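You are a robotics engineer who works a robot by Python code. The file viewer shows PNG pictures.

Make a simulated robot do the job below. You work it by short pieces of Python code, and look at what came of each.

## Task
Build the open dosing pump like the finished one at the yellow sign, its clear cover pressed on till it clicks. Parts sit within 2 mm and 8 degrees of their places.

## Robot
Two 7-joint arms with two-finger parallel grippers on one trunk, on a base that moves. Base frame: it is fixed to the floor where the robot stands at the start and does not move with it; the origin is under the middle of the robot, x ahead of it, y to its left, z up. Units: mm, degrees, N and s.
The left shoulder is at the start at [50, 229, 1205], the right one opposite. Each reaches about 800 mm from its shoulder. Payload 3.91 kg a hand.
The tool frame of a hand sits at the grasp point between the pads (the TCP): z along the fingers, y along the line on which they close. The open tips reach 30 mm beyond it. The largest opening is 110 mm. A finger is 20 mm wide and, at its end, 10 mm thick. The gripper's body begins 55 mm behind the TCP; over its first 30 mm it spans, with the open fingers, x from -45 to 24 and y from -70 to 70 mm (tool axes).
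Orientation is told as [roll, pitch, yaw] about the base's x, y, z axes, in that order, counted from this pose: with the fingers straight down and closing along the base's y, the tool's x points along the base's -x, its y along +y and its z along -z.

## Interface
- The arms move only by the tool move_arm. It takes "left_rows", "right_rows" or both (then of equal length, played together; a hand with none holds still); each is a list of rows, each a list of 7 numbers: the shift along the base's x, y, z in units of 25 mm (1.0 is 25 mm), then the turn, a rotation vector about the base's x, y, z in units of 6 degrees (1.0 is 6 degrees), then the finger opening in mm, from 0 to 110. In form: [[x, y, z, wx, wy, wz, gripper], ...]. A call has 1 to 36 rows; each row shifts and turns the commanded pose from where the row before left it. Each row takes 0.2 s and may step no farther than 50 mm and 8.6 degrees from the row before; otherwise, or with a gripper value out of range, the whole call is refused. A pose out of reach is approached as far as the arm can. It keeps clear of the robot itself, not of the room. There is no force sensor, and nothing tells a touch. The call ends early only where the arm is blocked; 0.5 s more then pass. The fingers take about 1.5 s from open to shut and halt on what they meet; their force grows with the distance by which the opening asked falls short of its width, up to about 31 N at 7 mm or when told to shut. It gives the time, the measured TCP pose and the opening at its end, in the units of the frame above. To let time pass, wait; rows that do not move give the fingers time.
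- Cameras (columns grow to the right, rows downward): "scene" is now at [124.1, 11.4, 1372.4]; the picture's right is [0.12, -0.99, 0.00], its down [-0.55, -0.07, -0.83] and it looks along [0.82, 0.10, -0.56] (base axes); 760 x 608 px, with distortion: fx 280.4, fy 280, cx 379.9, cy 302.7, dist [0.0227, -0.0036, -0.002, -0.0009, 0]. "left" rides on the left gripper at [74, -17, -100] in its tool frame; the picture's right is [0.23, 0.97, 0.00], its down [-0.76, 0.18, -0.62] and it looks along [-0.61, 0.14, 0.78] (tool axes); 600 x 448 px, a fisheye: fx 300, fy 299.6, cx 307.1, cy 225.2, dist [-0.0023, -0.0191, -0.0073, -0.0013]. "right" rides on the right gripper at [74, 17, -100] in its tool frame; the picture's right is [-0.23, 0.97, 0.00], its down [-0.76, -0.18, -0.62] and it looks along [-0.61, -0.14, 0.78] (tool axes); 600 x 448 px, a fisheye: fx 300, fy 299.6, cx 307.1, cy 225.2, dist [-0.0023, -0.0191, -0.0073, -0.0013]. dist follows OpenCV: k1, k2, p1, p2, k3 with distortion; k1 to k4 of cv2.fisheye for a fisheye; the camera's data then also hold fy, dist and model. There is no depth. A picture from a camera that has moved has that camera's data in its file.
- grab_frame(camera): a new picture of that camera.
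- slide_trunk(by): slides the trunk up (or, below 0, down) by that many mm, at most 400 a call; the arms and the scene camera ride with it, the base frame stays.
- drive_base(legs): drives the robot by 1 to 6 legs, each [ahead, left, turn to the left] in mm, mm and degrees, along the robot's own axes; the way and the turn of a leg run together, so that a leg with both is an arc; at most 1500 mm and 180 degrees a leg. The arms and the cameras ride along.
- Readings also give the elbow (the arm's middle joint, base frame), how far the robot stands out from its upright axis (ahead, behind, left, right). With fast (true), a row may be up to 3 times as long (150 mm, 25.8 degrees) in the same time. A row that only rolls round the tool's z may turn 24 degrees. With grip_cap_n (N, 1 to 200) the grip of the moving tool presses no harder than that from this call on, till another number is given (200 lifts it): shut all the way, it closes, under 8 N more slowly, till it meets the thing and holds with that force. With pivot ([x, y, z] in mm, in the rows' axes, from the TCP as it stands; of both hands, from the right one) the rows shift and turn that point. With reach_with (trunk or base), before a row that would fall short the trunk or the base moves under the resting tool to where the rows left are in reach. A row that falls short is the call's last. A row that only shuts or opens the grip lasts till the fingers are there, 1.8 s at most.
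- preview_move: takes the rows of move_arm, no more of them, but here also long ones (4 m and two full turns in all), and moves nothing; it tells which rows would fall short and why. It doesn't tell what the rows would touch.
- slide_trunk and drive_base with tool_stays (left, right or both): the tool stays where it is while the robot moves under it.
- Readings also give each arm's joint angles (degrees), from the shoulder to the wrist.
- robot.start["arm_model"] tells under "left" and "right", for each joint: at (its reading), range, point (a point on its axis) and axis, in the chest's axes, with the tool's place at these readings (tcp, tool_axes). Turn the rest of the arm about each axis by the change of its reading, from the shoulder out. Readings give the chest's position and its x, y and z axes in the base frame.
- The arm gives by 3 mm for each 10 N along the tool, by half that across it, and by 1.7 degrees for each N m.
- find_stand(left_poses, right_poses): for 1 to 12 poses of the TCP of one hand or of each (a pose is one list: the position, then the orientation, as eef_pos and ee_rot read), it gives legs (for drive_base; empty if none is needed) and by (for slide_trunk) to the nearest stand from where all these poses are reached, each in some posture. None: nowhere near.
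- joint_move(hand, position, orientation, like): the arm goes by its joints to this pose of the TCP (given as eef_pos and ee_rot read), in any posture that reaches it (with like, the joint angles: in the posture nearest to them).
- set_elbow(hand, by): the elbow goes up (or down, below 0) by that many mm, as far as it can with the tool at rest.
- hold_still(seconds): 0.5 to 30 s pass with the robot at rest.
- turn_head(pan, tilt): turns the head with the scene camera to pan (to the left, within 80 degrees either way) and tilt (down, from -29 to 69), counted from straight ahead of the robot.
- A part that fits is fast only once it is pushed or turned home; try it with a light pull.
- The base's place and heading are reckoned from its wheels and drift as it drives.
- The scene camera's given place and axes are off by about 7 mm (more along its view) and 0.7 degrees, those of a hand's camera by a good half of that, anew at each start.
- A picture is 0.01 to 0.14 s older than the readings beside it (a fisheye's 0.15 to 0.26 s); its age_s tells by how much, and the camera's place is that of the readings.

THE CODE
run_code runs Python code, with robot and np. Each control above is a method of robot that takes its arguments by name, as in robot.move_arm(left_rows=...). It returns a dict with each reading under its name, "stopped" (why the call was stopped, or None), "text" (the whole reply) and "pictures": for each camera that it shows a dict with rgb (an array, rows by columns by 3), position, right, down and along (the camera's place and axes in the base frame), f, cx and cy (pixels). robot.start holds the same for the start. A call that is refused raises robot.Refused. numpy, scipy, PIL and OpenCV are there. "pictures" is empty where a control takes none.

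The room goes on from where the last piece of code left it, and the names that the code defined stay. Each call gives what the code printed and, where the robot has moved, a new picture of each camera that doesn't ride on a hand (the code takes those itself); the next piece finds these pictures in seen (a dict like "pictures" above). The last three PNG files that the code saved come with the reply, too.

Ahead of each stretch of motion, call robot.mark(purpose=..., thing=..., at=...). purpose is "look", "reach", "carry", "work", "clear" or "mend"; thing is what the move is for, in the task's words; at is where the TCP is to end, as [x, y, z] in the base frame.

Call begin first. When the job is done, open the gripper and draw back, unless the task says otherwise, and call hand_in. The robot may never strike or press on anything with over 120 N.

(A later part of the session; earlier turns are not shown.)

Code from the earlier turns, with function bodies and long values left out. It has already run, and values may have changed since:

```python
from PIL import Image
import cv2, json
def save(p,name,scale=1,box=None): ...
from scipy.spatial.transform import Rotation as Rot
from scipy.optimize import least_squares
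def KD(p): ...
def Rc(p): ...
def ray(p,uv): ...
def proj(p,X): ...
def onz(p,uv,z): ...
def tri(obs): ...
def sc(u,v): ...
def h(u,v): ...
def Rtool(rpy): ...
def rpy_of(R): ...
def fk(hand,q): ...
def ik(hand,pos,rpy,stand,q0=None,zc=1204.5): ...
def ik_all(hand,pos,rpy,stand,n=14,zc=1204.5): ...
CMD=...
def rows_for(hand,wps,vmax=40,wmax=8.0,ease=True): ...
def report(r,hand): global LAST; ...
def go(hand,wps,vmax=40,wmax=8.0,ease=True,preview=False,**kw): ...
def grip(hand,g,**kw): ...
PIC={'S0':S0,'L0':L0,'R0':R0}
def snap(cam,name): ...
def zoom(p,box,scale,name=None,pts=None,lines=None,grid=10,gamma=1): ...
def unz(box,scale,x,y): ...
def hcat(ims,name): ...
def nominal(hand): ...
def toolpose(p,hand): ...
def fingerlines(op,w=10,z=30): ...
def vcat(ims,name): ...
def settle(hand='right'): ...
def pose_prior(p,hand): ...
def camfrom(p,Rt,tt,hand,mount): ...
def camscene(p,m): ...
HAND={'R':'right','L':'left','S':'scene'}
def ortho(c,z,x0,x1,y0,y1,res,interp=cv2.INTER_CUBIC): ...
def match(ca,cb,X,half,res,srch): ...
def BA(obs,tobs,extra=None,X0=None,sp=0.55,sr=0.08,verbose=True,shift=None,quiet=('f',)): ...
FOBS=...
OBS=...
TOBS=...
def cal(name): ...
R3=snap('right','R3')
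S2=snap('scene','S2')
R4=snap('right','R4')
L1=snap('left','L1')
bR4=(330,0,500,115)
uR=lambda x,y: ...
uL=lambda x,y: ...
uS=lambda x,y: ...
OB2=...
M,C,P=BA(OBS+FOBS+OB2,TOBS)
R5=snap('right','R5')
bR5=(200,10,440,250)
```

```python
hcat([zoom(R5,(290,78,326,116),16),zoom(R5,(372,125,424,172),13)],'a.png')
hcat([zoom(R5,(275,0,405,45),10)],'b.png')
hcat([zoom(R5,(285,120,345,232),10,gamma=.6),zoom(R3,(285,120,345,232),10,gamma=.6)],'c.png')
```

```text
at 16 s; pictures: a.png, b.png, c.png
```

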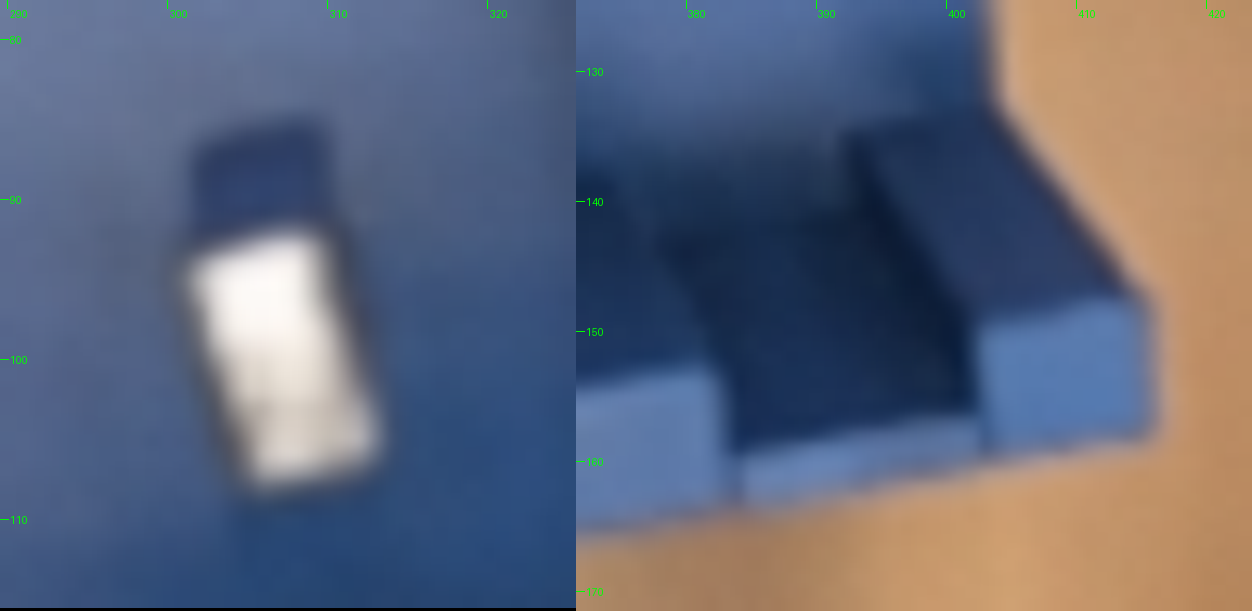

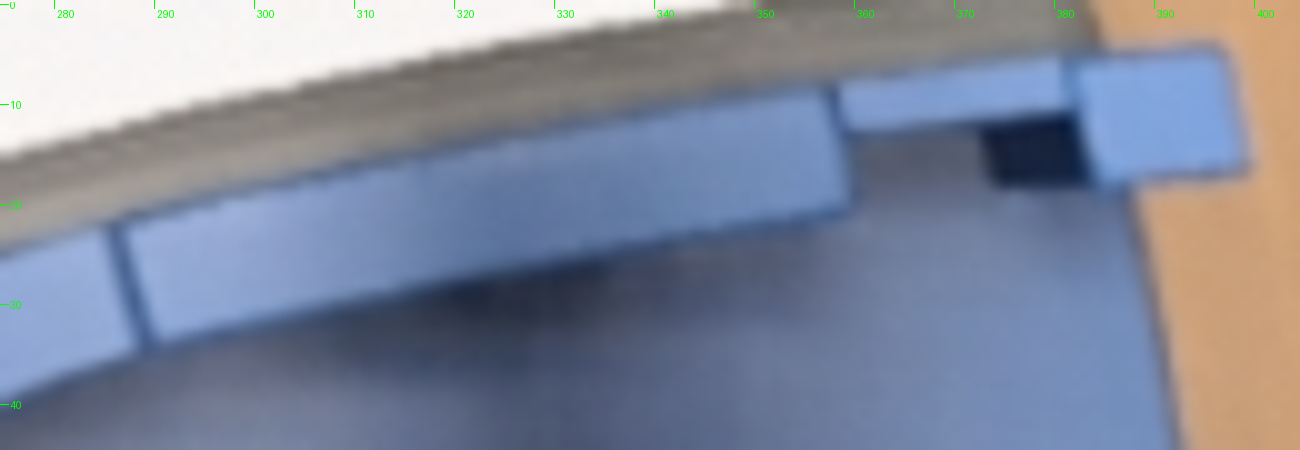

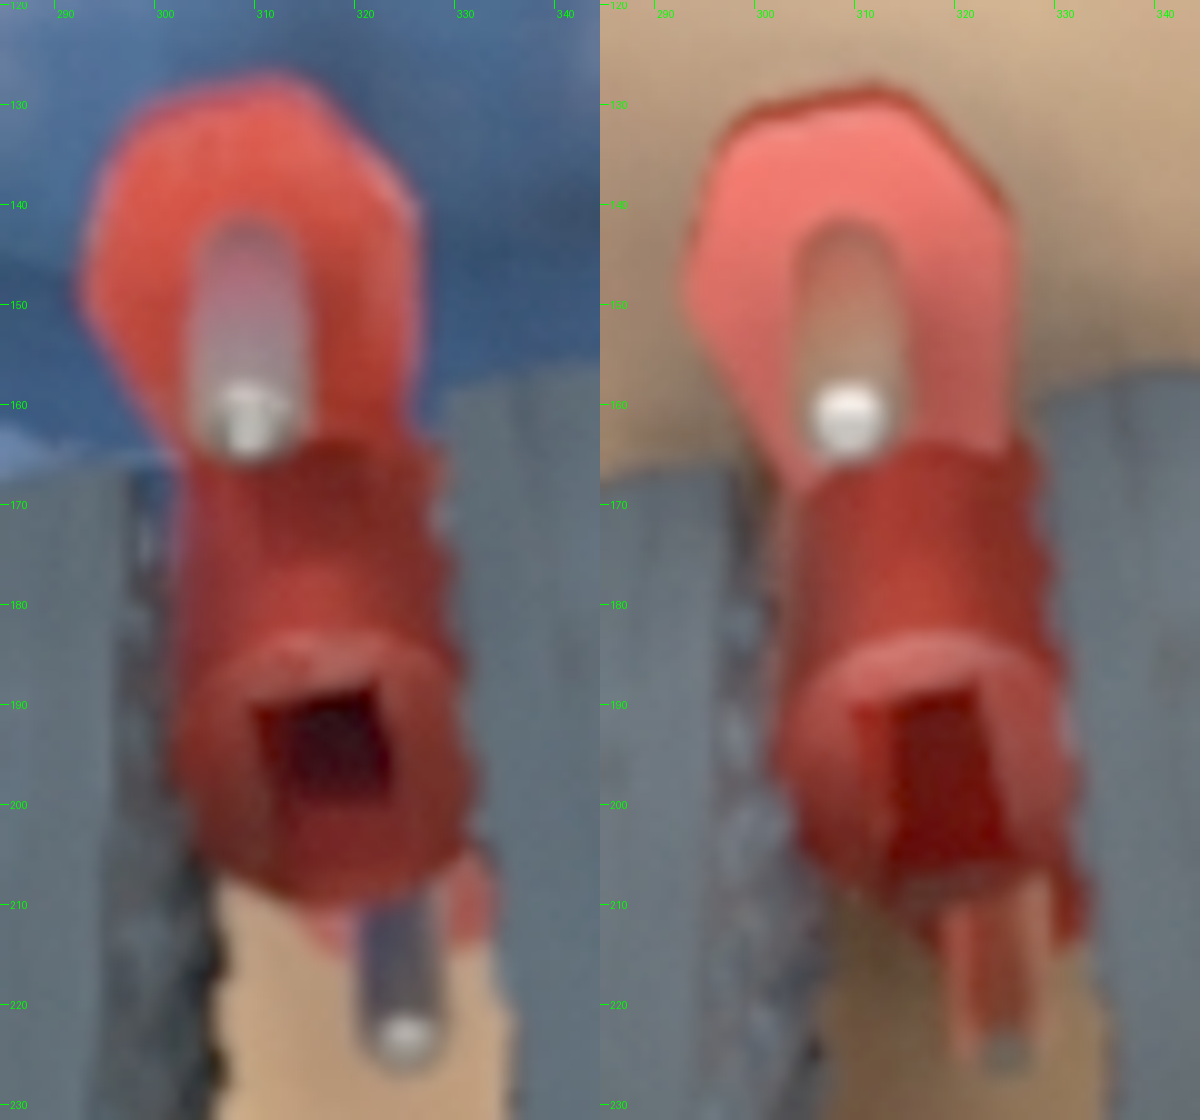

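```python
a1=lambda x,y:unz((290,78),16,x,y); a2=lambda x,y:unz((372,125),13,x-576,y); a3=lambda x,y:unz((275,0),10,x,y); a4=lambda x,y:unz((285,120),10,x,y)
sh=[a1(183,258),a1(316,225),a1(384,459),a1(250,492)]
OB3=[('R5','shaft',np.mean(sh,0),.25),('R5','wR',a2(1065,378),.4),('R5','blFL',unz(bR5,5,70,172),.5),
('R5','eRo',a2(1159,438),.4),('R4','eRo',uR(1127,603),.5),('R5','eRi',a2(1146,292),.4),('R4','eRi',uR(1124,549),.5),
('R5','s2Ri',a2(975,322),.4),('R4','s2Ri',uR(1076,553),.5),('R5','s1Ri',a2(718,364),.4),('R4','s1Ri',uR(996,558),.5),
('R5','eRf',a2(998,108),.5),('R4','eRf',uR(1033,513),.6),('L1','eRf',uL(232,735),.7),
('R4','cRo',uR(740,626),.5),('R4','cRi',uR(734,572),.7),
('R5','eLo',a3(1226,40),.4),('R5','eLi',a3(1252,173),.4),('R5','s2Li',a3(1095,189),.4),('R5','s1Li',a3(853,209),.4),('R5','cLo',a3(114,222),.4),('R5','cLi',a3(149,349),.4),
('R3','A3',a4(249,418),.3),('R3','B3',a4(405,1040),.4),('R3','H3',a4(326,770),.5)]
def pumpc(P):
    top=['wR','eRo','eRi','s2Ri','s1Ri','cRo','cRi','eLo','eLi','s2Li','s1Li','cLo','cLi']; zt=np.mean([P[k][2] for k in top]); r=[(P[k][2]-zt)/.1 for k in top]
    ey=(P['eLo']+P['eLi']+P['s2Li']+P['s1Li']-P['eRo']-P['eRi']-P['s2Ri']-P['s1Ri'])[:2]; ey/=np.linalg.norm(ey); ex=np.array([ey[1],-ey[0]])
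    loc=lambda k:np.array([(P[k][:2]-P['shaft'][:2])@ex,(P[k][:2]-P['shaft'][:2])@ey])
    for a,b in(('eLo','eRo'),('eLi','eRi'),('s2Li','s2Ri'),('s1Li','s1Ri'),('cLo','cRo'),('cLi','cRi'),('blFL','blFR'),('plFL','plFR')):
        r+=list((loc(a)-loc(b)*[1,-1])/.15)
    for k in('s2Li','s1Li','cLi'): r.append((loc(k)[1]-loc('eLi')[1])/.15)
    r+=[(loc('cLo')[1]-loc('eLo')[1])/.15,loc('cLo')[0]/.2,loc('cLi')[0]/.2,*((P['eRf']-P['eRi'])[:2]/.15),(P['eRf'][2]-P['blFL'][2])/.2,(P['blFR'][2]-P['blFL'][2])/.1,(P['plFR'][2]-P['plFL'][2])/.1]
    r+=[(P['ro1'][2]-P['ro2'][2])/.1,(P['A'][2]-P['B'][2])/.1]
    if 'A3' in P:
        r+=[(P[k+'3'][2]-P[k][2])/.15 for k in 'ABH']+[(np.linalg.norm(P['A3']-P['B3'])-np.linalg.norm(P['A']-P['B']))/.05,*(((P['A3']+P['B3'])/2-P['H3'])[:2]/.1),*(((P['A']+P['B'])/2-P['H'])[:2]/.1)]
    pumpc.loc=loc; pumpc.th=np.degrees(np.arctan2(ex[1],ex[0]))
    return r
X0={k:onz(cal(v),uv,929 if k[-1]!='3' else 879)[0] for v,k,uv,s in OB3 if k not in P and k!='eRf'}
M,C,P=BA(OBS+FOBS+OB2+OB3,TOBS,extra=pumpc,X0=X0)
pumpc(P); print('heading',pumpc.th); print({k:np.round(pumpc.loc(k),1).tolist() for k in('eLo','eLi','s2Li','s1Li','cLo','cLi','blFL','plFL')})
Q=onz(C['R5'],sh,P['shaft'][2]); print(Q,[np.linalg.norm(Q[i]-Q[i-1]) for i in range(4)],[np.degrees(np.arctan2(*(Q[i]-Q[i-1])[1::-1])) for i in range(4)])
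inh={k:C['R3']['Rt'].T@(P[k]-C['R3']['tt']) for k in('A3','B3','H3')}; print(inh)
```

```text
L0 A:-0.6,0.7 B:0.0,0.2 H:-0.1,0.1 T:0.3,-0.3 (10, -55, 30):0.4,-0.0 (-10, -55, 30):0.0,0.1 (10, 55, 30):-0.0,-0.0 (-10, 55, 30):-0.3,-0.3
L1 shaft:0.5,0.1 plFR:0.1,-0.2 plFL:-0.3,0.3 blFR:0.0,-0.2 blFL:-0.7,0.3 wR:-0.1,-0.1 ro1:-0.3,-0.2 ro2:-0.2,-0.0 eRf:0.8,0.4
R0 A:0.2,-0.1 B:-0.1,-0.1 H:0.1,-0.2 T:0.0,0.0 (10, -55, 30):-0.8,-0.5 (-10, -55, 30):-0.1,0.1 (10, 55, 30):0.0,0.1 (-10, 55, 30):-0.2,-0.1
R1 A:-0.1,-0.0 B:-0.1,0.1 H:-0.1,0.1 T:0.4,0.2
R2b A:0.1,0.1 B:0.0,0.0 H:-0.0,-0.1 T:-0.2,0.1 (10, -22, 30):0.2,0.2 (-10, -22, 30):0.6,0.7 (10, 22, 30):-0.0,0.4
R3 A3:-0.1,-0.0 B3:-0.2,-0.1 H3:0.6,0.2
R4 shaft:0.0,-0.1 plFR:0.1,0.1 blFR:0.0,0.1 wR:-0.1,0.0 ro1:0.1,-0.1 ro2:0.1,-0.1 eRo:0.2,0.2 eRi:0.2,0.3 s2Ri:-0.4,-0.1 s1Ri:-0.5,-0.3 eRf:0.0,-0.4 cRo:-0.1,0.6 cRi:0.0,0.3
R5 shaft:0.0,0.0 wR:0.0,-0.0 blFL:-0.1,0.1 eRo:-0.1,-0.3 eRi:0.1,0.2 s2Ri:0.1,-0.1 s1Ri:-0.1,0.2 eRf:0.0,-0.6 eLo:-0.0,0.4 eLi:-0.2,-0.1 s2Li:-0.0,-0.3 s1Li:0.3,0.3 cLo:-0.1,-0.2 cLi:-0.1,-0.1
S0 A:0.2,0.0 B:-0.0,0.0 H:-0.1,-0.0 T:-0.0,0.0
S2 shaft:-0.0,-0.1 plFR:0.0,0.3 plFL:-0.1,0.1 blFR:0.3,-0.1 blFL:-0.0,-0.5 wR:-0.0,-0.0 ro1:-0.2,-0.1 ro2:-0.2,0.6
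cost 58.5 n 234
right [-2.17, -5.21, 3.77, 0.23, 0.06, -0.09] [0.47, 0.26, 0.88, 0.06, 0.06, 0.11]
left [-3.29, 2.21, 0.06, 0.09, 0.01, -0.38] [0.5, 0.4, 0.85, 0.09, 0.11, 0.11]
scene [1.61, -0.45, -8.74, 0.21, 0.35, -0.34] [1.25, 1.3, 1.93, 0.12, 0.13, 0.11]
fing [-0.44, 0.99, -0.03] [0.15, 0.27, 0.49]
L0 [0.09, 0.09, 0.26, 0.02, 0.01, -0.03]
L1 [0.23, -0.08, 0.18, -0.02, -0.01, 0.05]
R0 [-0.34, 0.41, -0.25, -0.0, 0.02, 0.03]
R1 [0.01, -0.17, 0.19, -0.01, -0.03, 0.01]
R2b [0.23, -0.16, -0.19, 0.0, 0.01, 0.02]
R3 [-0.0, -0.0, 0.01, 0.0, -0.0, -0.0]
R4 [-0.18, -0.38, -0.2, -0.02, 0.0, -0.03]
R5 [-0.0, 0.33, -0.07, 0.01, 0.01, 0.0]
S0 [0.15, 0.06, 0.02, -0.01, 0.03, -0.02]
S2 [-0.13, -0.07, -0.06, 0.01, -0.02, 0.01]
A [ 538.6 -103.3  879.3] [0.5 0.5 1. ]
A3 [ 539.6 -103.9  879.3] [0.7 0.7 1. ]
B [ 516.9 -129.7  879.3] [0.5 0.5 1. ]
B3 [ 517.9 -130.3  879.3] [0.8 0.8 1. ]
H [ 527.8 -116.5  881.2] [0.4 0.5 1. ]
H3 [ 528.7 -117.1  881.2] [0.7 0.7 1. ]
T [ 468.  -216.4  856.9] [0.7 0.9 1.3]
blFL [775.2 216.7 905.1] [0.5 0.6 1.4]
blFR [783.8 129.8 905.1] [0.5 0.7 1.4]
cLi [819.6 213.8 928.7] [0.5 0.6 1.3]
cLo [819.  220.6 928.7] [0.5 0.6 1.3]
cRi [826.8 141.3 928.7] [0.5 0.7 1.3]
cRo [827.5 134.5 928.7] [0.5 0.7 1.3]
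eLi [873.1 219.1 928.7] [0.7 0.6 1.3]
eLo [872.6 226.1 928.7] [0.7 0.7 1.3]
eRf [880.3 146.3 905.1] [0.7 0.7 1.4]
eRi [880.3 146.5 928.7] [0.7 0.7 1.3]
eRo [881.1 139.6 928.7] [0.7 0.8 1.3]
plFL [760.3 243.3 863.4] [0.7 0.8 1.7]
plFR [774.4 100.7 863.4] [0.7 0.8 1.7]
ro1 [593.  212.8 875.6] [0.7 0.7 1.4]
ro2 [639.  219.8 875.6] [0.6 0.7 1.4]
s1Li [853.5 217.3 928.7] [0.6 0.6 1.3]
s1Ri [860.8 144.5 928.7] [0.6 0.7 1.3]
s2Li [865.3 218.3 928.7] [0.7 0.6 1.3]
s2Ri [872.5 145.7 928.7] [0.7 0.7 1.3]
shaft [823.2 177.5 923.8] [0.5 0.6 1.3]
wR [876.6 142.7 928.7] [0.7 0.8 1.3]
heading 5.650785954579101
{'eLo': [53.9, 43.4], 'eLi': [53.8, 36.5], 's2Li': [45.9, 36.5], 's1Li': [34.1, 36.6], 'cLo': [0.0, 43.3], 'cLi': [0.0, 36.5], 'blFL': [-43.9, 43.7], 'plFL': [-56.1, 71.7]}
[[820.4 181.4 923.8]
 [824.8 182.  923.8]
 [826.  173.6 923.8]
 [821.5 173.1 923.8]] [np.float64(8.41268910721956), np.float64(4.419633427546754), np.float64(8.397397320865293), np.float64(4.537681261682887)] [np.float64(97.03271341217757), np.float64(7.06705179387817), np.float64(-82.16207442029092), np.float64(-172.73028598704215)]
{'A3': array([16.6, -0.3, 17.2]), 'B3': array([-17.6,  -0.4,  17.3]), 'H3': array([-0.5, -0.4, 15.4])}
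at 16 s; pictures: none, as the robot has not moved
```

```python
MOUNT=M; PP=dict(P); TH=pumpc.th
def rect(c,ctr,ang,hx,hy,res):
    """rectified view about ctr; image right = direction ang, image up = ang+90"""
    a=np.radians(ang); ex=np.array([np.cos(a),np.sin(a),0]); ey=np.array([-np.sin(a),np.cos(a),0])
    u=np.arange(-hx,hx+1e-6,res); v=np.arange(hy,-hy-1e-6,-res); U,V=np.meshgrid(u,v)
    uv=proj(c,np.array(ctr)+U.reshape(-1,1)*ex+V.reshape(-1,1)*ey).reshape(*U.shape,2).astype(np.float32)
    return cv2.remap(c['rgb'],uv[...,0],uv[...,1],cv2.INTER_CUBIC),U,V
def moments(mask,U,V):
    n,lab=cv2.connectedComponents(mask.astype(np.uint8)); m=lab==lab[lab.shape[0]//2,lab.shape[1]//2]
    X=np.c_[U[m],V[m]]; c=X.mean(0); w,e=np.linalg.eigh(np.cov(X.T)); return np.round(c,2).tolist(),np.round(np.sqrt(12*w),2).tolist(),round(np.degrees(np.arctan(e[1,1]/e[0,1])),2)
ims=[]
for v in('R5','R4'):
    im,U,V=rect(C[v],P['shaft'],TH+90,8,8,.04); ims.append(Image.fromarray(im))
    for t in (110,130,150): print(v,t,moments(im[...,0]>t,U,V))
angR=np.degrees(np.arctan2(*(P['A']-P['B'])[1::-1]))
for v in('R2b','R1'):
    im,U,V=rect(C[v],P['H'],angR,8,8,.04); ims.append(Image.fromarray(im))
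    for t in (150,175): print(v,t,moments(im[...,0]<t,U,V))
hcat(ims,'a.png')
print(C['R5']['tt'],np.round(rpy_of(C['R5']['Rt']),2).tolist(),CMD['right'][0])
```

```text
R5 110 ([0.07, 0.03], [4.47, 8.34], np.float64(3.61))
R5 130 ([0.1, 0.03], [4.15, 8.08], np.float64(3.4))
R5 150 ([0.14, 0.04], [3.83, 7.81], np.float64(3.17))
R4 110 ([-0.51, -2.37], [11.51, 16.79], np.float64(-16.54))
R4 130 ([-0.06, -0.34], [5.45, 8.7], np.float64(0.5))
R4 150 ([-0.04, -0.17], [4.8, 8.09], np.float64(1.2))
R2b 150 ([-0.31, 0.11], [5.1, 9.06], np.float64(0.19))
R2b 175 ([-0.4, 0.1], [5.69, 9.69], np.float64(0.84))
R1 150 ([0.1, 0.04], [4.05, 7.97], np.float64(3.91))
R1 175 ([0.06, 0.04], [4.74, 8.6], np.float64(3.9))
[823.8 145.2 982.3] [0.13, -0.09, -84.6] [825. 146. 982.]
at 16 s; pictures: a.png
```

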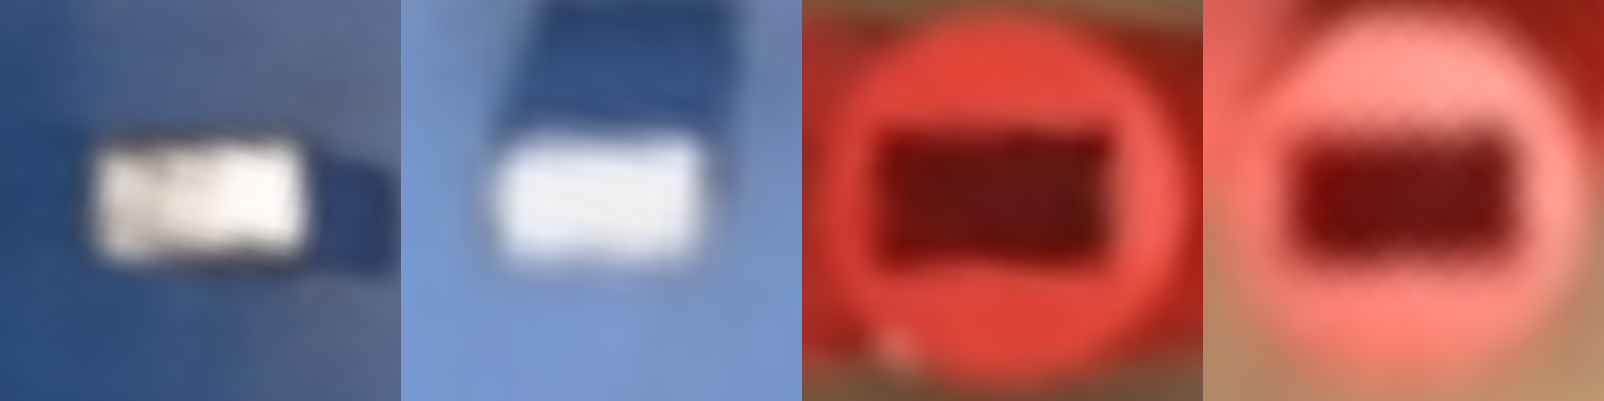

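```python
robot.mark(purpose='carry',thing='rotor',at=[823.5,178,944.5])
go('right',[([824.75,178.85,976],[0,0,-83.6],0),([824.75,178.85,966.5],None,0)],vmax=15)
settle()
R6=snap('right','R6'); S4=snap('scene','S4'); L3=snap('left','L3')
c6=cal('R6'); print(c6['tt'],np.round(rpy_of(c6['Rt']),2).tolist())
keys=['eRo','eRi','s2Ri','s1Ri','eLo','eLi','s2Li','s1Li','cLo','cLi','eRf','blFL']
bR6=(200,30,440,270); zoom(R6,bR6,5,'a.png',grid=20,pts=proj(c6,[P[k] for k in keys]))
hcat([zoom(S4,(385,345,440,400),12),zoom(L3,(55,150,110,205),12)],'b.png')
```

```text
t 16.7 stopped None right [823.5, 179.2, 965.9] [0.1, -0.3, -83.7] open 13.1 q [98.7, 4.2, -116.0, 63.7, -70.3, 71.9, -36.6] chest [283.4, 140.6, 1205.5] | cmd [824.8 178.8 966.5] [  0.    0.  -83.6]
t 17.2 stopped None right [823.5, 179.0, 966.3] [0.1, -0.3, -83.7] open 13.1 q [98.8, 4.3, -116.0, 63.7, -70.3, 71.9, -36.6] chest [283.2, 140.8, 1205.5] | cmd [824.8 178.8 966.5] [  0.    0.  -83.6]
[823.9 178.6 967.3] [0.13, -0.23, -83.67]
at 17 s; pictures: scene, a.png, b.png
```

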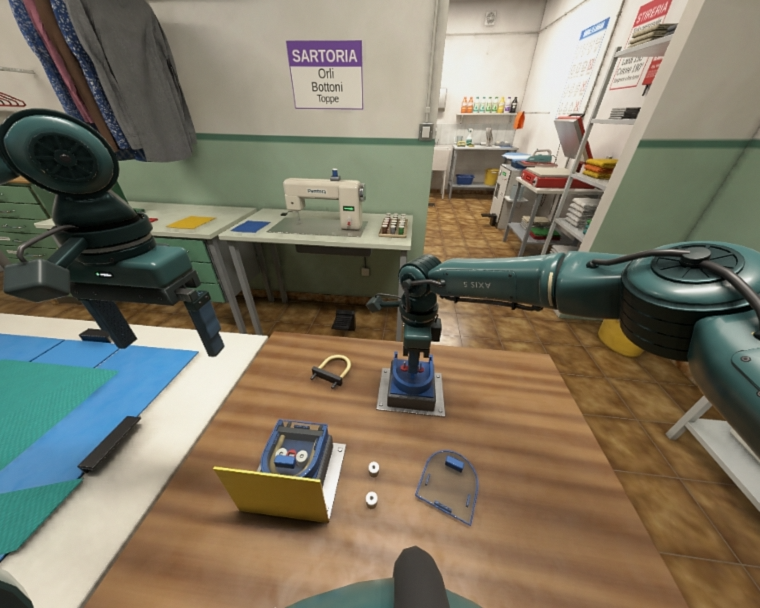

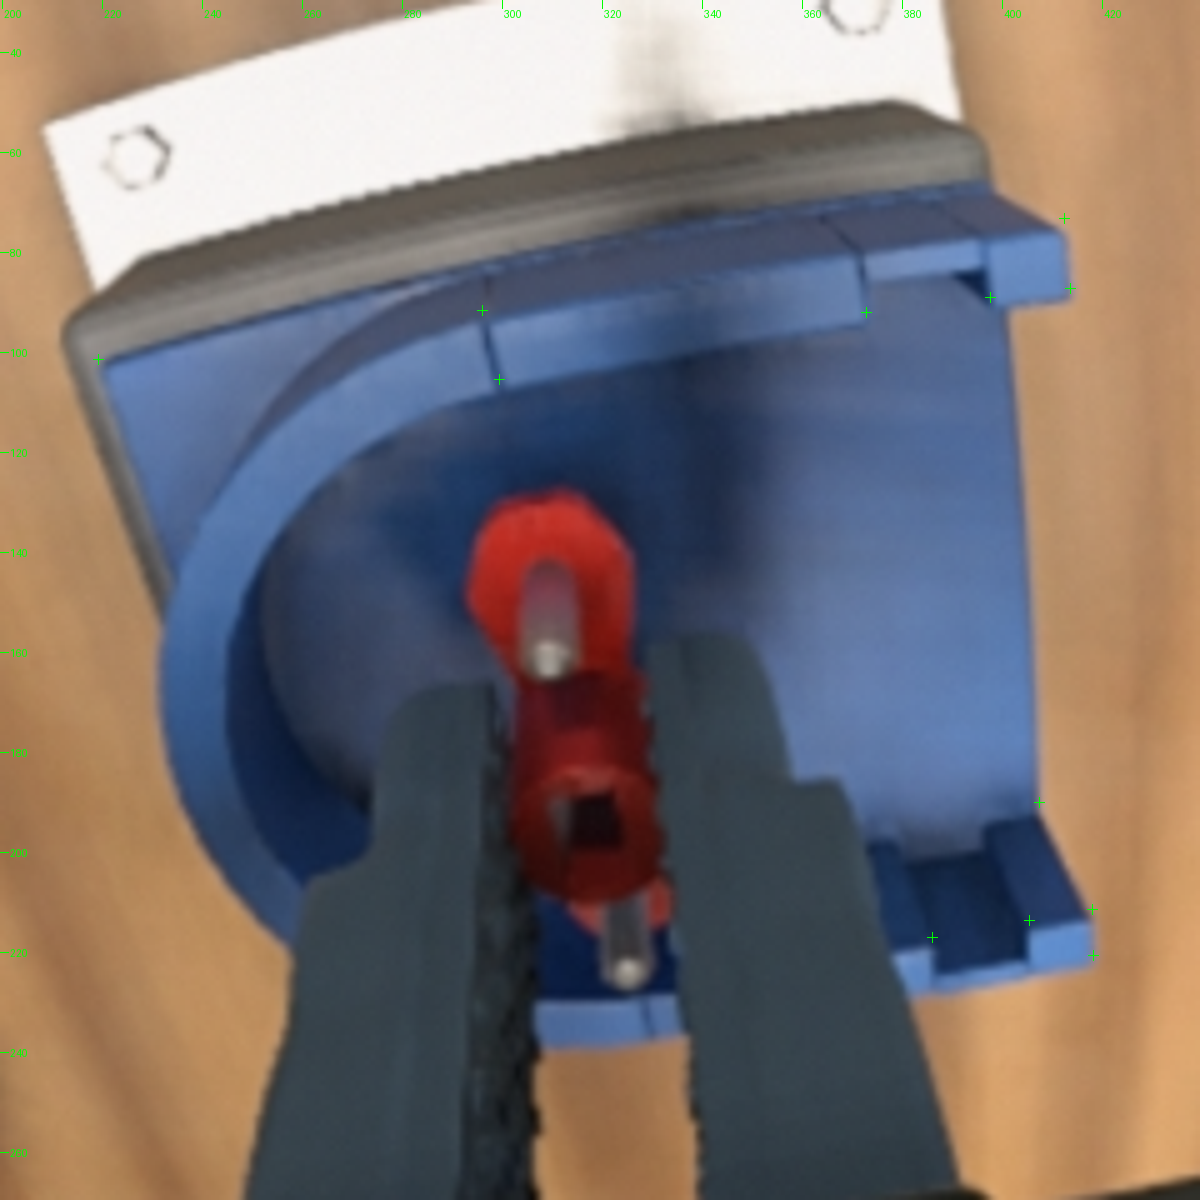

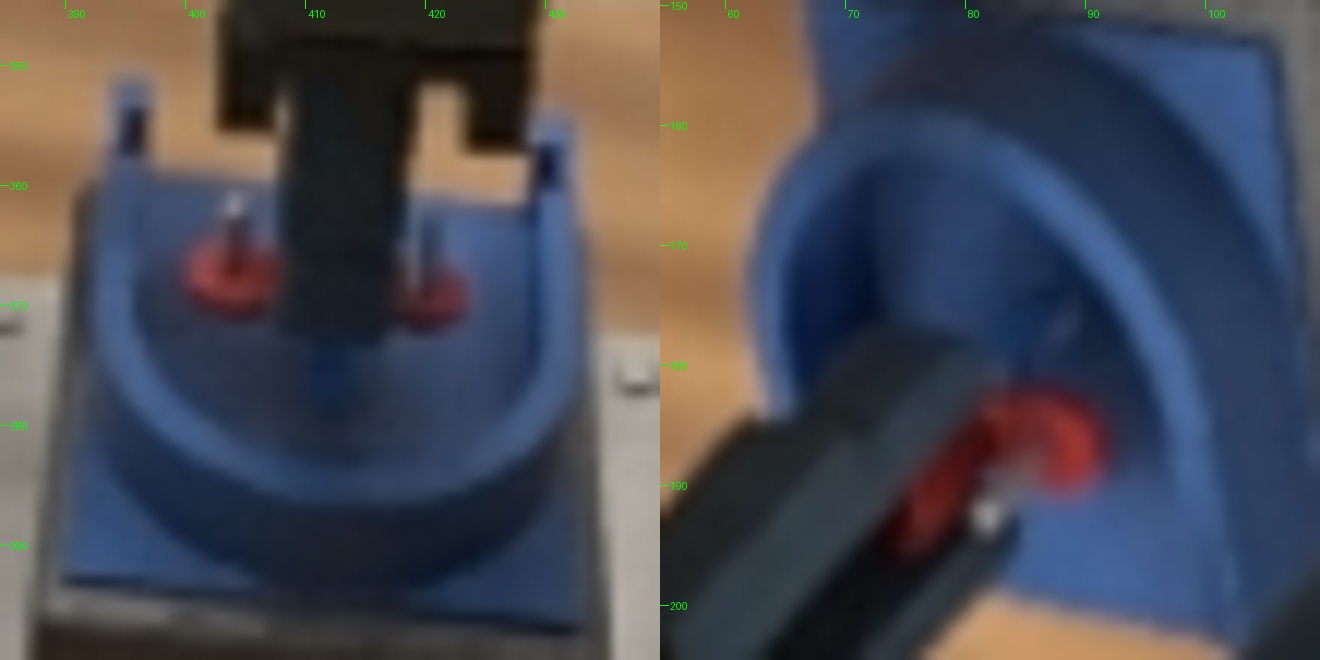

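```python
zoom(R6,(290,68,420,112),10,'a.png'); hcat([zoom(R6,(372,185,424,235),12),zoom(R6,(300,210,345,245),12)],'b.png')
```

```text
at 17 s; pictures: a.png, b.png
```

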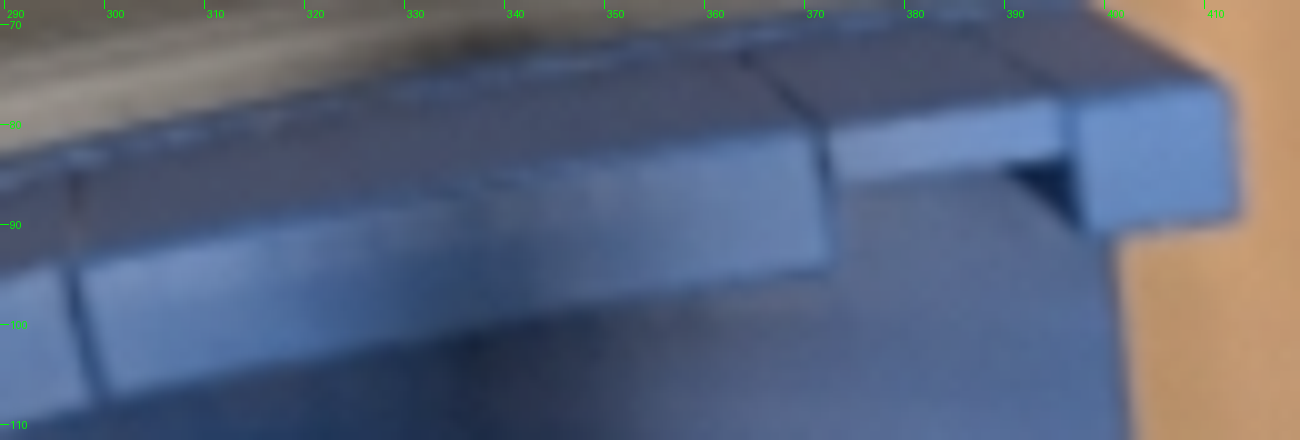

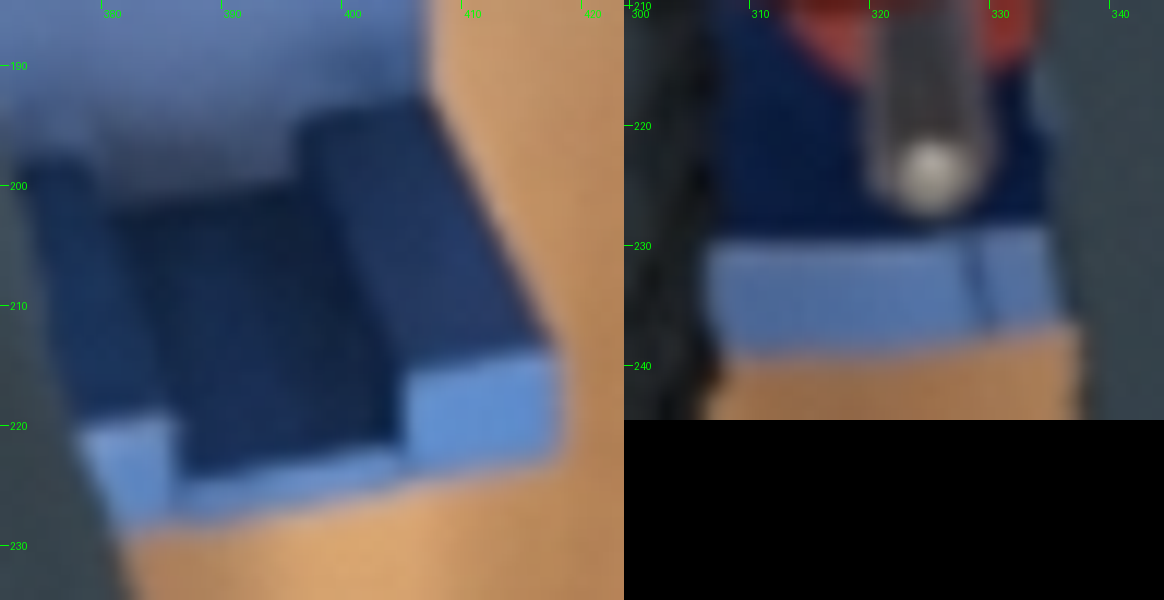

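```python
b1_=lambda x,y:unz((290,68),10,x,y); b2_=lambda x,y:unz((372,185),12,x,y); b3_=lambda x,y:unz((300,210),12,x-624,y)
OB4=[('R6','cLo',b1_(71,262),.4),('R6','cLi',b1_(98,404),.4),('R6','s1Li',b1_(836,268),.4),('R6','s2Li',b1_(1085,237),.4),('R6','eLi',b1_(1244,218),.4),('R6','eLo',b1_(1231,78),.4),
('R6','eRf',b2_(432,92),.5),('R6','eRi',b2_(559,346),.4),('R6','eRo',b2_(563,463),.4),('R6','s2Ri',b2_(402,372),.4),('R6','s1Ri',b2_(177,410),.4),('R6','cRi',b3_(970,232),.4),('R6','cRo',b3_(991,335),.4),
('R6','blFL',unz(bR6,5,102,363),.5),('R6','plFL',unz(bR6,5,43,125),.6),('R6','wR',b2_(482,414),.4)]
M,C,P=BA(OBS+FOBS+OB2+OB3+OB4,TOBS,extra=pumpc,X0=P,verbose=False); MOUNT=M
pumpc(P); print('heading',pumpc.th,P['shaft'],P['eLo'],P['blFL'],M)
inh={k:C['R3']['Rt'].T@(P[k]-C['R3']['tt']) for k in('A3','B3','H3')}; print(inh)
c=C['R6']; print(c['tt'],np.round(rpy_of(c['Rt']),2).tolist())
for v,k,uv,s in OB4: print(k,np.round(proj(c,P[k])[0]-uv,1),end=' ')
W=lambda x:c['tt']+c['Rt']@np.array(x)
hb=W([*inh['H3'][:2],39.65]); print('\nhub bottom',np.round(hb,2).tolist(),'shaft',np.round(P['shaft'],2).tolist())
A_,B_=W(inh['A3']),W(inh['B3']); print('dir',np.degrees(np.arctan2(*(A_-B_)[1::-1])))
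hcat([zoom(S4,(395,352,430,380),20,pts=proj(C['S2'],[A_,B_,A_-[0,0,19],B_-[0,0,19],P['shaft']])),zoom(L3,(70,170,100,200),20,pts=proj(C['L1'],[A_,B_,A_-[0,0,19],P['shaft']]))],'b.png')
```

```text
heading 5.629533107115834 [823.1 177.3 924.1] [872.4 225.8 929.2] [775.4 216.6 905.4] {'right': array([-2.2, -5.2,  3.8,  0.2,  0.1, -0.1]), 'left': array([-3.3,  2.2,  0.1,  0.1, -0. , -0.4]), 'scene': array([ 1.7, -0.5, -8.7,  0.2,  0.4, -0.3]), 'fing': array([-0.4,  1. , -0. ])}
{'A3': array([16.6, -0.3, 17.2]), 'B3': array([-17.6,  -0.4,  17.3]), 'H3': array([-0.5, -0.4, 15.4])}
[823.9 179.2 967.1] [0.11, -0.2, -83.65]
cLo [-0.2 -0. ] cLi [ 0.3 -0.3] s1Li [0.1 0. ] s2Li [-0.1  0.1] eLi [-0.   0.2] eLo [ 0.1 -0. ] eRf [ 0.1 -0.4] eRi [0.1 0.1] eRo [-0.2 -0.5] s2Ri [0.4 0.1] s1Ri [-0.1  0.3] cRi [-0.2 -0.2] cRo [ 0.1 -0.1] blFL [-0.3  0.5] plFL [-0.3 -0.1] wR [0. 0.] 
hub bottom [823.63, 178.49, 927.43] shaft [823.11, 177.29, 924.15]
dir 96.17761761674372
at 17 s; pictures: b.png
```

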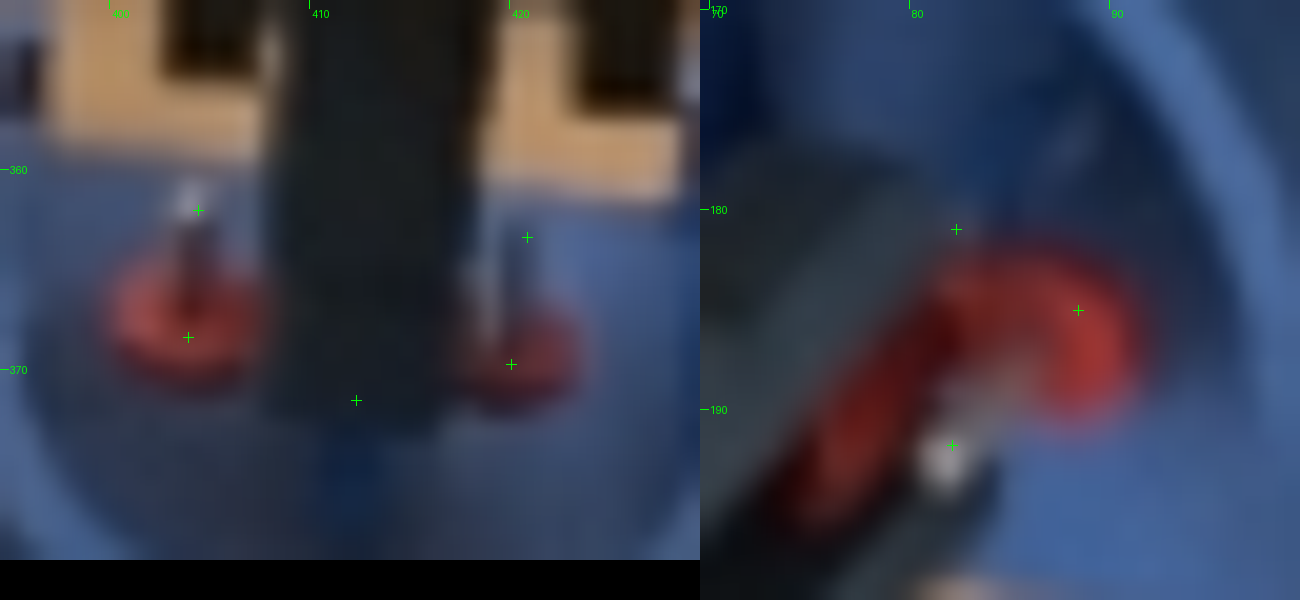

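```python
robot.mark(purpose='work',thing='rotor',at=[823.4,177.7,944.5])
go('right',[([824.25,177.4,965.5],[0,0,-83.8],0)])
go('right',[([824.25,177.4,957.5],None,0)],vmax=3,ease=False)
settle()
R7=snap('right','R7'); c7=cal('R7'); print(c7['tt'],np.round(rpy_of(c7['Rt']),2).tolist())
zoom(R7,bR6,5,'a.png',grid=20,pts=list(proj(c7,[P[k] for k in keys]))+[a4(249,418),a4(405,1040)])
```

```text
t 17.8 stopped None right [824.0, 177.0, 964.7] [0.1, -0.3, -83.7] open 13.1 q [98.8, 4.6, -116.1, 64.2, -70.4, 71.7, -36.4] chest [283.2, 140.7, 1205.4] | cmd [824.2 177.4 965.5] [  0.    0.  -83.8]
t 18.7 stopped None right [823.2, 177.3, 957.3] [0.1, -0.3, -83.7] open 13.1 q [97.9, 4.4, -116.4, 63.9, -70.8, 71.0, -36.4] chest [283.3, 140.8, 1205.5] | cmd [824.2 177.4 957.5] [  0.    0.  -83.8]
t 19.2 stopped None right [823.1, 177.4, 957.4] [0.1, -0.3, -83.7] open 13.1 q [98.0, 4.4, -116.4, 63.9, -70.8, 71.0, -36.4] chest [283.2, 140.8, 1205.5] | cmd [824.2 177.4 957.5] [  0.    0.  -83.8]
[823.6 177.5 957.5] [0.08, -0.19, -83.67]
at 19 s; pictures: scene, a.png
```

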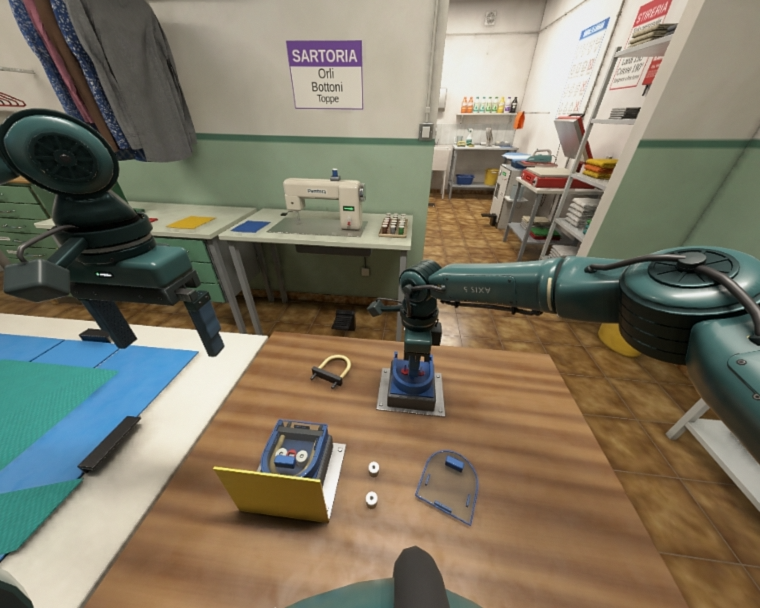

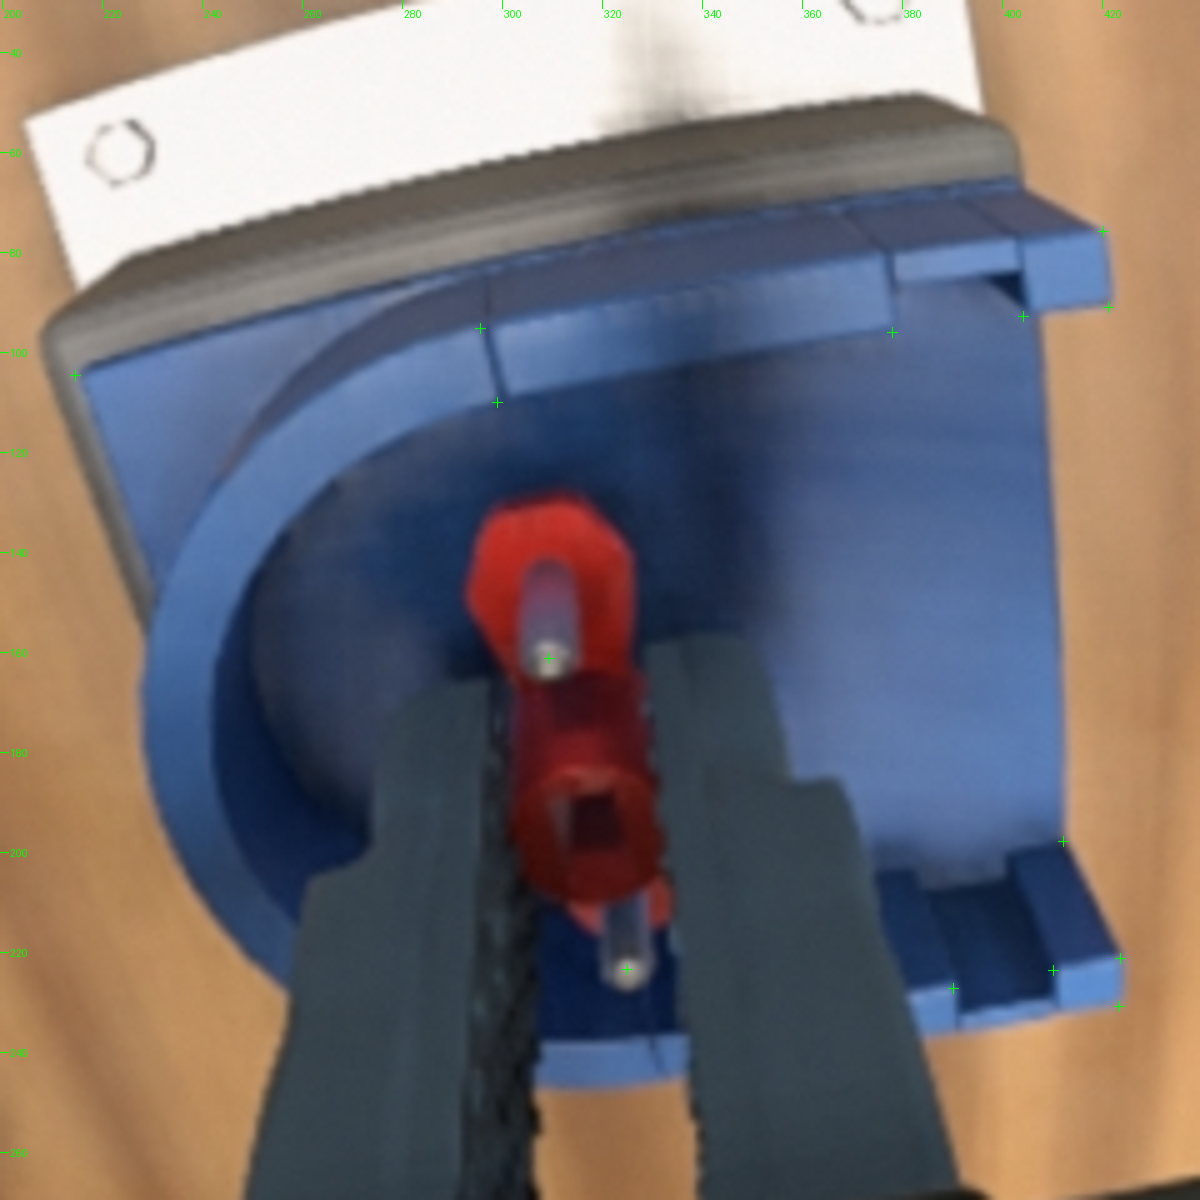

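```python
go('right',[([824.2,177.4,941.0],None,0)],vmax=4,ease=False)
settle()
R8=snap('right','R8'); c8=cal('R8'); print(c8['tt'],np.round(rpy_of(c8['Rt']),2).tolist())
zoom(R8,bR6,5,'a.png',grid=20,pts=list(proj(c8,[P[k] for k in keys]))+[a4(249,418),a4(405,1040)])
```

```text
t 20.6 stopped None right [822.0, 178.0, 939.8] [0.1, -0.3, -83.7] open 13.1 q [96.2, 4.0, -117.0, 63.1, -71.7, 69.7, -36.5] chest [283.2, 140.8, 1205.5] | cmd [824.2 177.4 941. ] [  0.    0.  -83.8]
t 21.1 stopped None right [822.0, 178.1, 939.7] [0.1, -0.3, -83.7] open 13.1 q [96.2, 4.0, -117.0, 63.1, -71.7, 69.7, -36.5] chest [283.2, 140.8, 1205.4] | cmd [824.2 177.4 941. ] [  0.    0.  -83.8]
[823.2 177.8 941.1] [0.1, -0.23, -83.72]
at 21 s; pictures: scene, a.png
```

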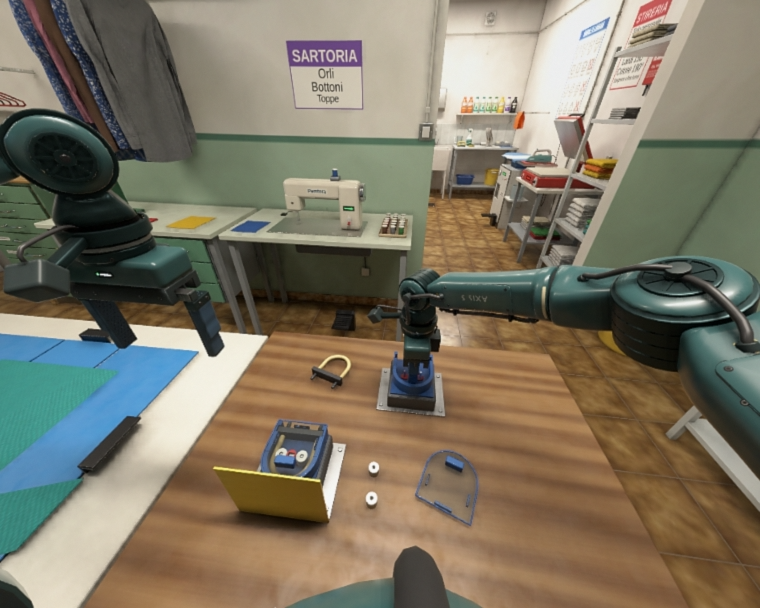

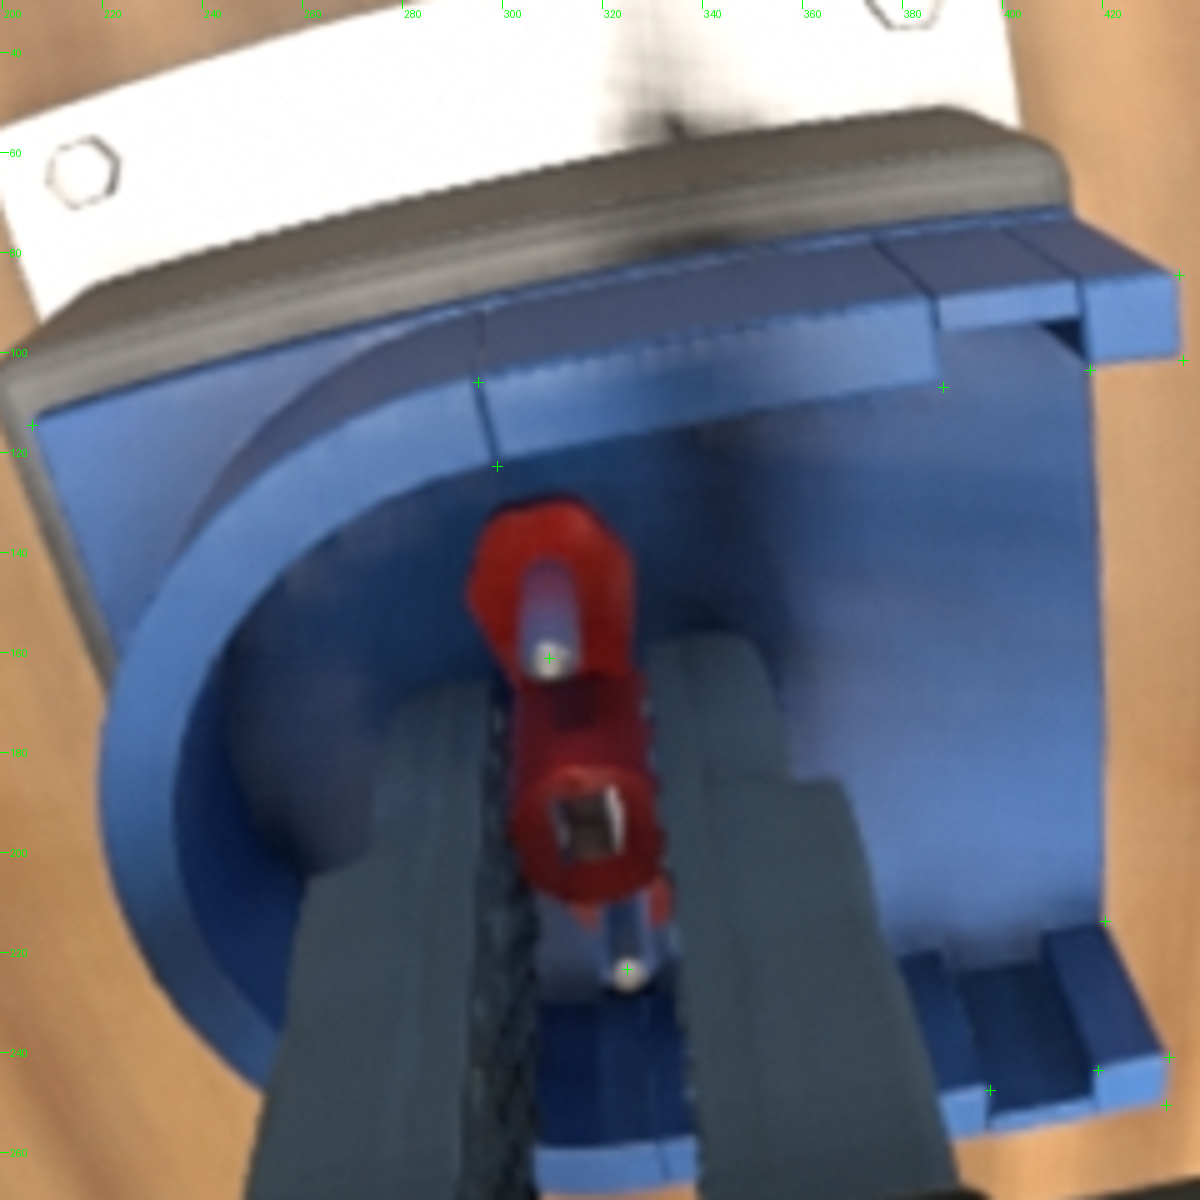

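```python
from scipy.ndimage import map_coordinates, gaussian_filter
def Rz(a): return Rot.from_euler('z',a,degrees=True).as_matrix()
def seg(a,b,step=1.5):
    a=np.array(a,float);b=np.array(b,float); n=max(int(np.linalg.norm(b-a)/step),2); t=(np.arange(n)+.5)/n
    return np.c_[a+t[:,None]*(b-a),np.tile((b-a)/np.linalg.norm(b-a),(n,1))]
def arc(c,r,a0,a1,step=1.5):
    n=max(int(np.radians(abs(a1-a0))*r/step),2); a=np.radians(a0+(a1-a0)*(np.arange(n)+.5)/n)
    return np.c_[c[0]+r*np.cos(a),c[1]+r*np.sin(a),np.full(n,c[2]),-np.sin(a),np.cos(a),0*a]
def housing(ri=36.5,ro=43.4,s1=34.1,s2=45.9,e=53.9,sd=40.6):
    E=[arc((0,0,0),ri,90,270),arc((0,0,0),ro,90,270)]
    for s in(1,-1):
        E+=[seg((0,s*ri,0),(s1-1,s*ri,0)),seg((0,s*ro,0),(e-1,s*ro,0)),seg((s2+1,s*ri,0),(e-1,s*ri,0),1),seg((e,s*(ri+1),0),(e,s*(ro-1),0),.5),seg((s1,s*(ri+.7),0),(s1,s*(sd-.7),0),.5),seg((s2,s*(ri+.7),0),(s2,s*(sd-.7),0),.5)]
    return np.vstack(E)
def edges(c,X,T,w=3.,thr=6,img=None):
    im=gaussian_filter(c['rgb'].astype(float),(.5,.5,0)) if img is None else img
    u=proj(c,X); t=proj(c,X+.2*T)-u; t/=np.linalg.norm(t,axis=1)[:,None]; n=np.c_[-t[:,1],t[:,0]]
    s=np.arange(-w-.5,w+.51,.125); Q=u[:,None,:]+s[None,:,None]*n[:,None,:]
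    I=np.stack([map_coordinates(im[...,k],[Q[...,1],Q[...,0]],order=3,mode='nearest') for k in range(im.shape[2])],-1)
    G=np.linalg.norm(I[:,8:]-I[:,:-8],axis=2); s2=s[4:-4]; i=G.argmax(1)
    ok=(i>0)&(i<len(s2)-1)&(G.max(1)>thr)&(u[:,0]>3)&(u[:,1]>3)&(u[:,0]<im.shape[1]-4)&(u[:,1]<im.shape[0]-4)
    return u+s2[i][:,None]*n,n,ok
def isblue(c,uv):
    a=gaussian_filter(c['rgb'].astype(float),(1,1,0)); v=np.stack([map_coordinates(a[...,k],[uv[:,1],uv[:,0]],order=1) for k in range(3)],-1); return (v[:,2]>1.35*v[:,0])&(v[:,2]>85)
def trackpump(name,PU,c=None,show=None,box=None,scale=5):
    """refine the camera's pose on the housing's top edges; returns camera"""
    hd=HAND[name[0]]; p=PIC[name]; R0_,t0=pose_prior(p,hd)
    E=housing(); X=E[:,:3]@Rz(PU[3]).T+PU[:3]; T=E[:,3:]@Rz(PU[3]).T
    # a point on the top face next to each edge sample must look blue
    r=np.where(E[:,0]<0,np.hypot(E[:,0],E[:,1]),np.abs(E[:,1])); mid=E[:,:3].copy(); mid[:,:2]*=np.where(E[:,:1]<0,(40/r)[:,None],np.c_[np.ones(len(r)),np.where((E[:,0]>33)&(E[:,0]<47),42,40)/r]); mid[:,0]=np.minimum(mid[:,0],51)
    Xm=mid@Rz(PU[3]).T+PU[:3]
    mk=lambda d:camfrom(p,Rot.from_rotvec(np.radians(d[3:])).as_matrix()@R0_,t0+d[:3],hd,MOUNT[hd]); d=np.zeros(6)
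    for w in(4,2.5,1.5,1.5):
        c=mk(d); q,n,ok=edges(c,X,T,w); ok&=isblue(c,proj(c,Xm))
        f=lambda d:np.r_[((proj(mk(d),X[ok])-q[ok])*n[ok]).sum(1)/.6,d/[2,2,2,.08,.08,.08]]
        s=least_squares(f,d,loss='soft_l1',f_scale=.7); d=s.x
    c=mk(d); print(name,'tool',np.round(c['tt'],2).tolist(),np.round(rpy_of(c['Rt']),2).tolist(),'d',np.round(d,2).tolist(),'n',ok.sum(),'med',round(float(np.median(np.abs(s.fun[:-6]))*.6),2),'cmd',p['cmd'][0])
    if show: zoom(p,box,scale,show,pts=q[ok][::3],grid=20)
    return c
PU=np.array([*P['shaft'][:2],P['eLo'][2],pumpc.th]); print(PU)
CT={v:trackpump(v,PU) for v in('R4','R5','R6','R7','R8')}
for v in('R5','R6','R7','R8'):
    rd=PIC[v]['rd']; Pf,Rf,_=fk('right',rd['right_joint angles']); Ca=np.array(rd['chest axes']).T; print(v,'fk',np.array(rd['chest position'])+Ca@Pf)
```

```text
[823.1 177.3 929.2   5.6]
R4 tool [729.02, 118.55, 1058.27] [0.13, -0.1, -84.61] d [0.06, -0.71, -0.1, 0.01, 0.02, 0.03] n 207 med 0.13 cmd [ 440.  -65. 1060.]
R5 tool [823.71, 145.17, 982.54] [0.18, -0.13, -84.63] d [-0.08, 0.31, 0.18, -0.02, -0.04, -0.03] n 277 med 0.26 cmd [825. 146. 982.]
R6 tool [823.99, 179.4, 967.16] [0.13, -0.22, -83.67] d [0.09, 0.8, -0.17, 0.01, 0.0, -0.0] n 253 med 0.24 cmd [824.8 178.8 966.5]
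R7 tool [823.29, 177.55, 958.03] [0.1, -0.18, -83.67] d [-0.36, 0.04, 0.54, 0.01, -0.02, -0.0] n 255 med 0.25 cmd [824.2 177.4 957.5]
R8 tool [823.47, 177.62, 941.52] [0.1, -0.25, -83.71] d [0.29, -0.13, 0.43, -0.02, 0.0, 0.01] n 246 med 0.24 cmd [824.2 177.4 941. ]
R5 fk [823.4 145.6 982.9]
R6 fk [824.1 178.9 967.3]
R7 fk [823.2 177.8 958.4]
R8 fk [823.1 177.6 941.5]
at 21 s; pictures: none, as the robot has not moved
```

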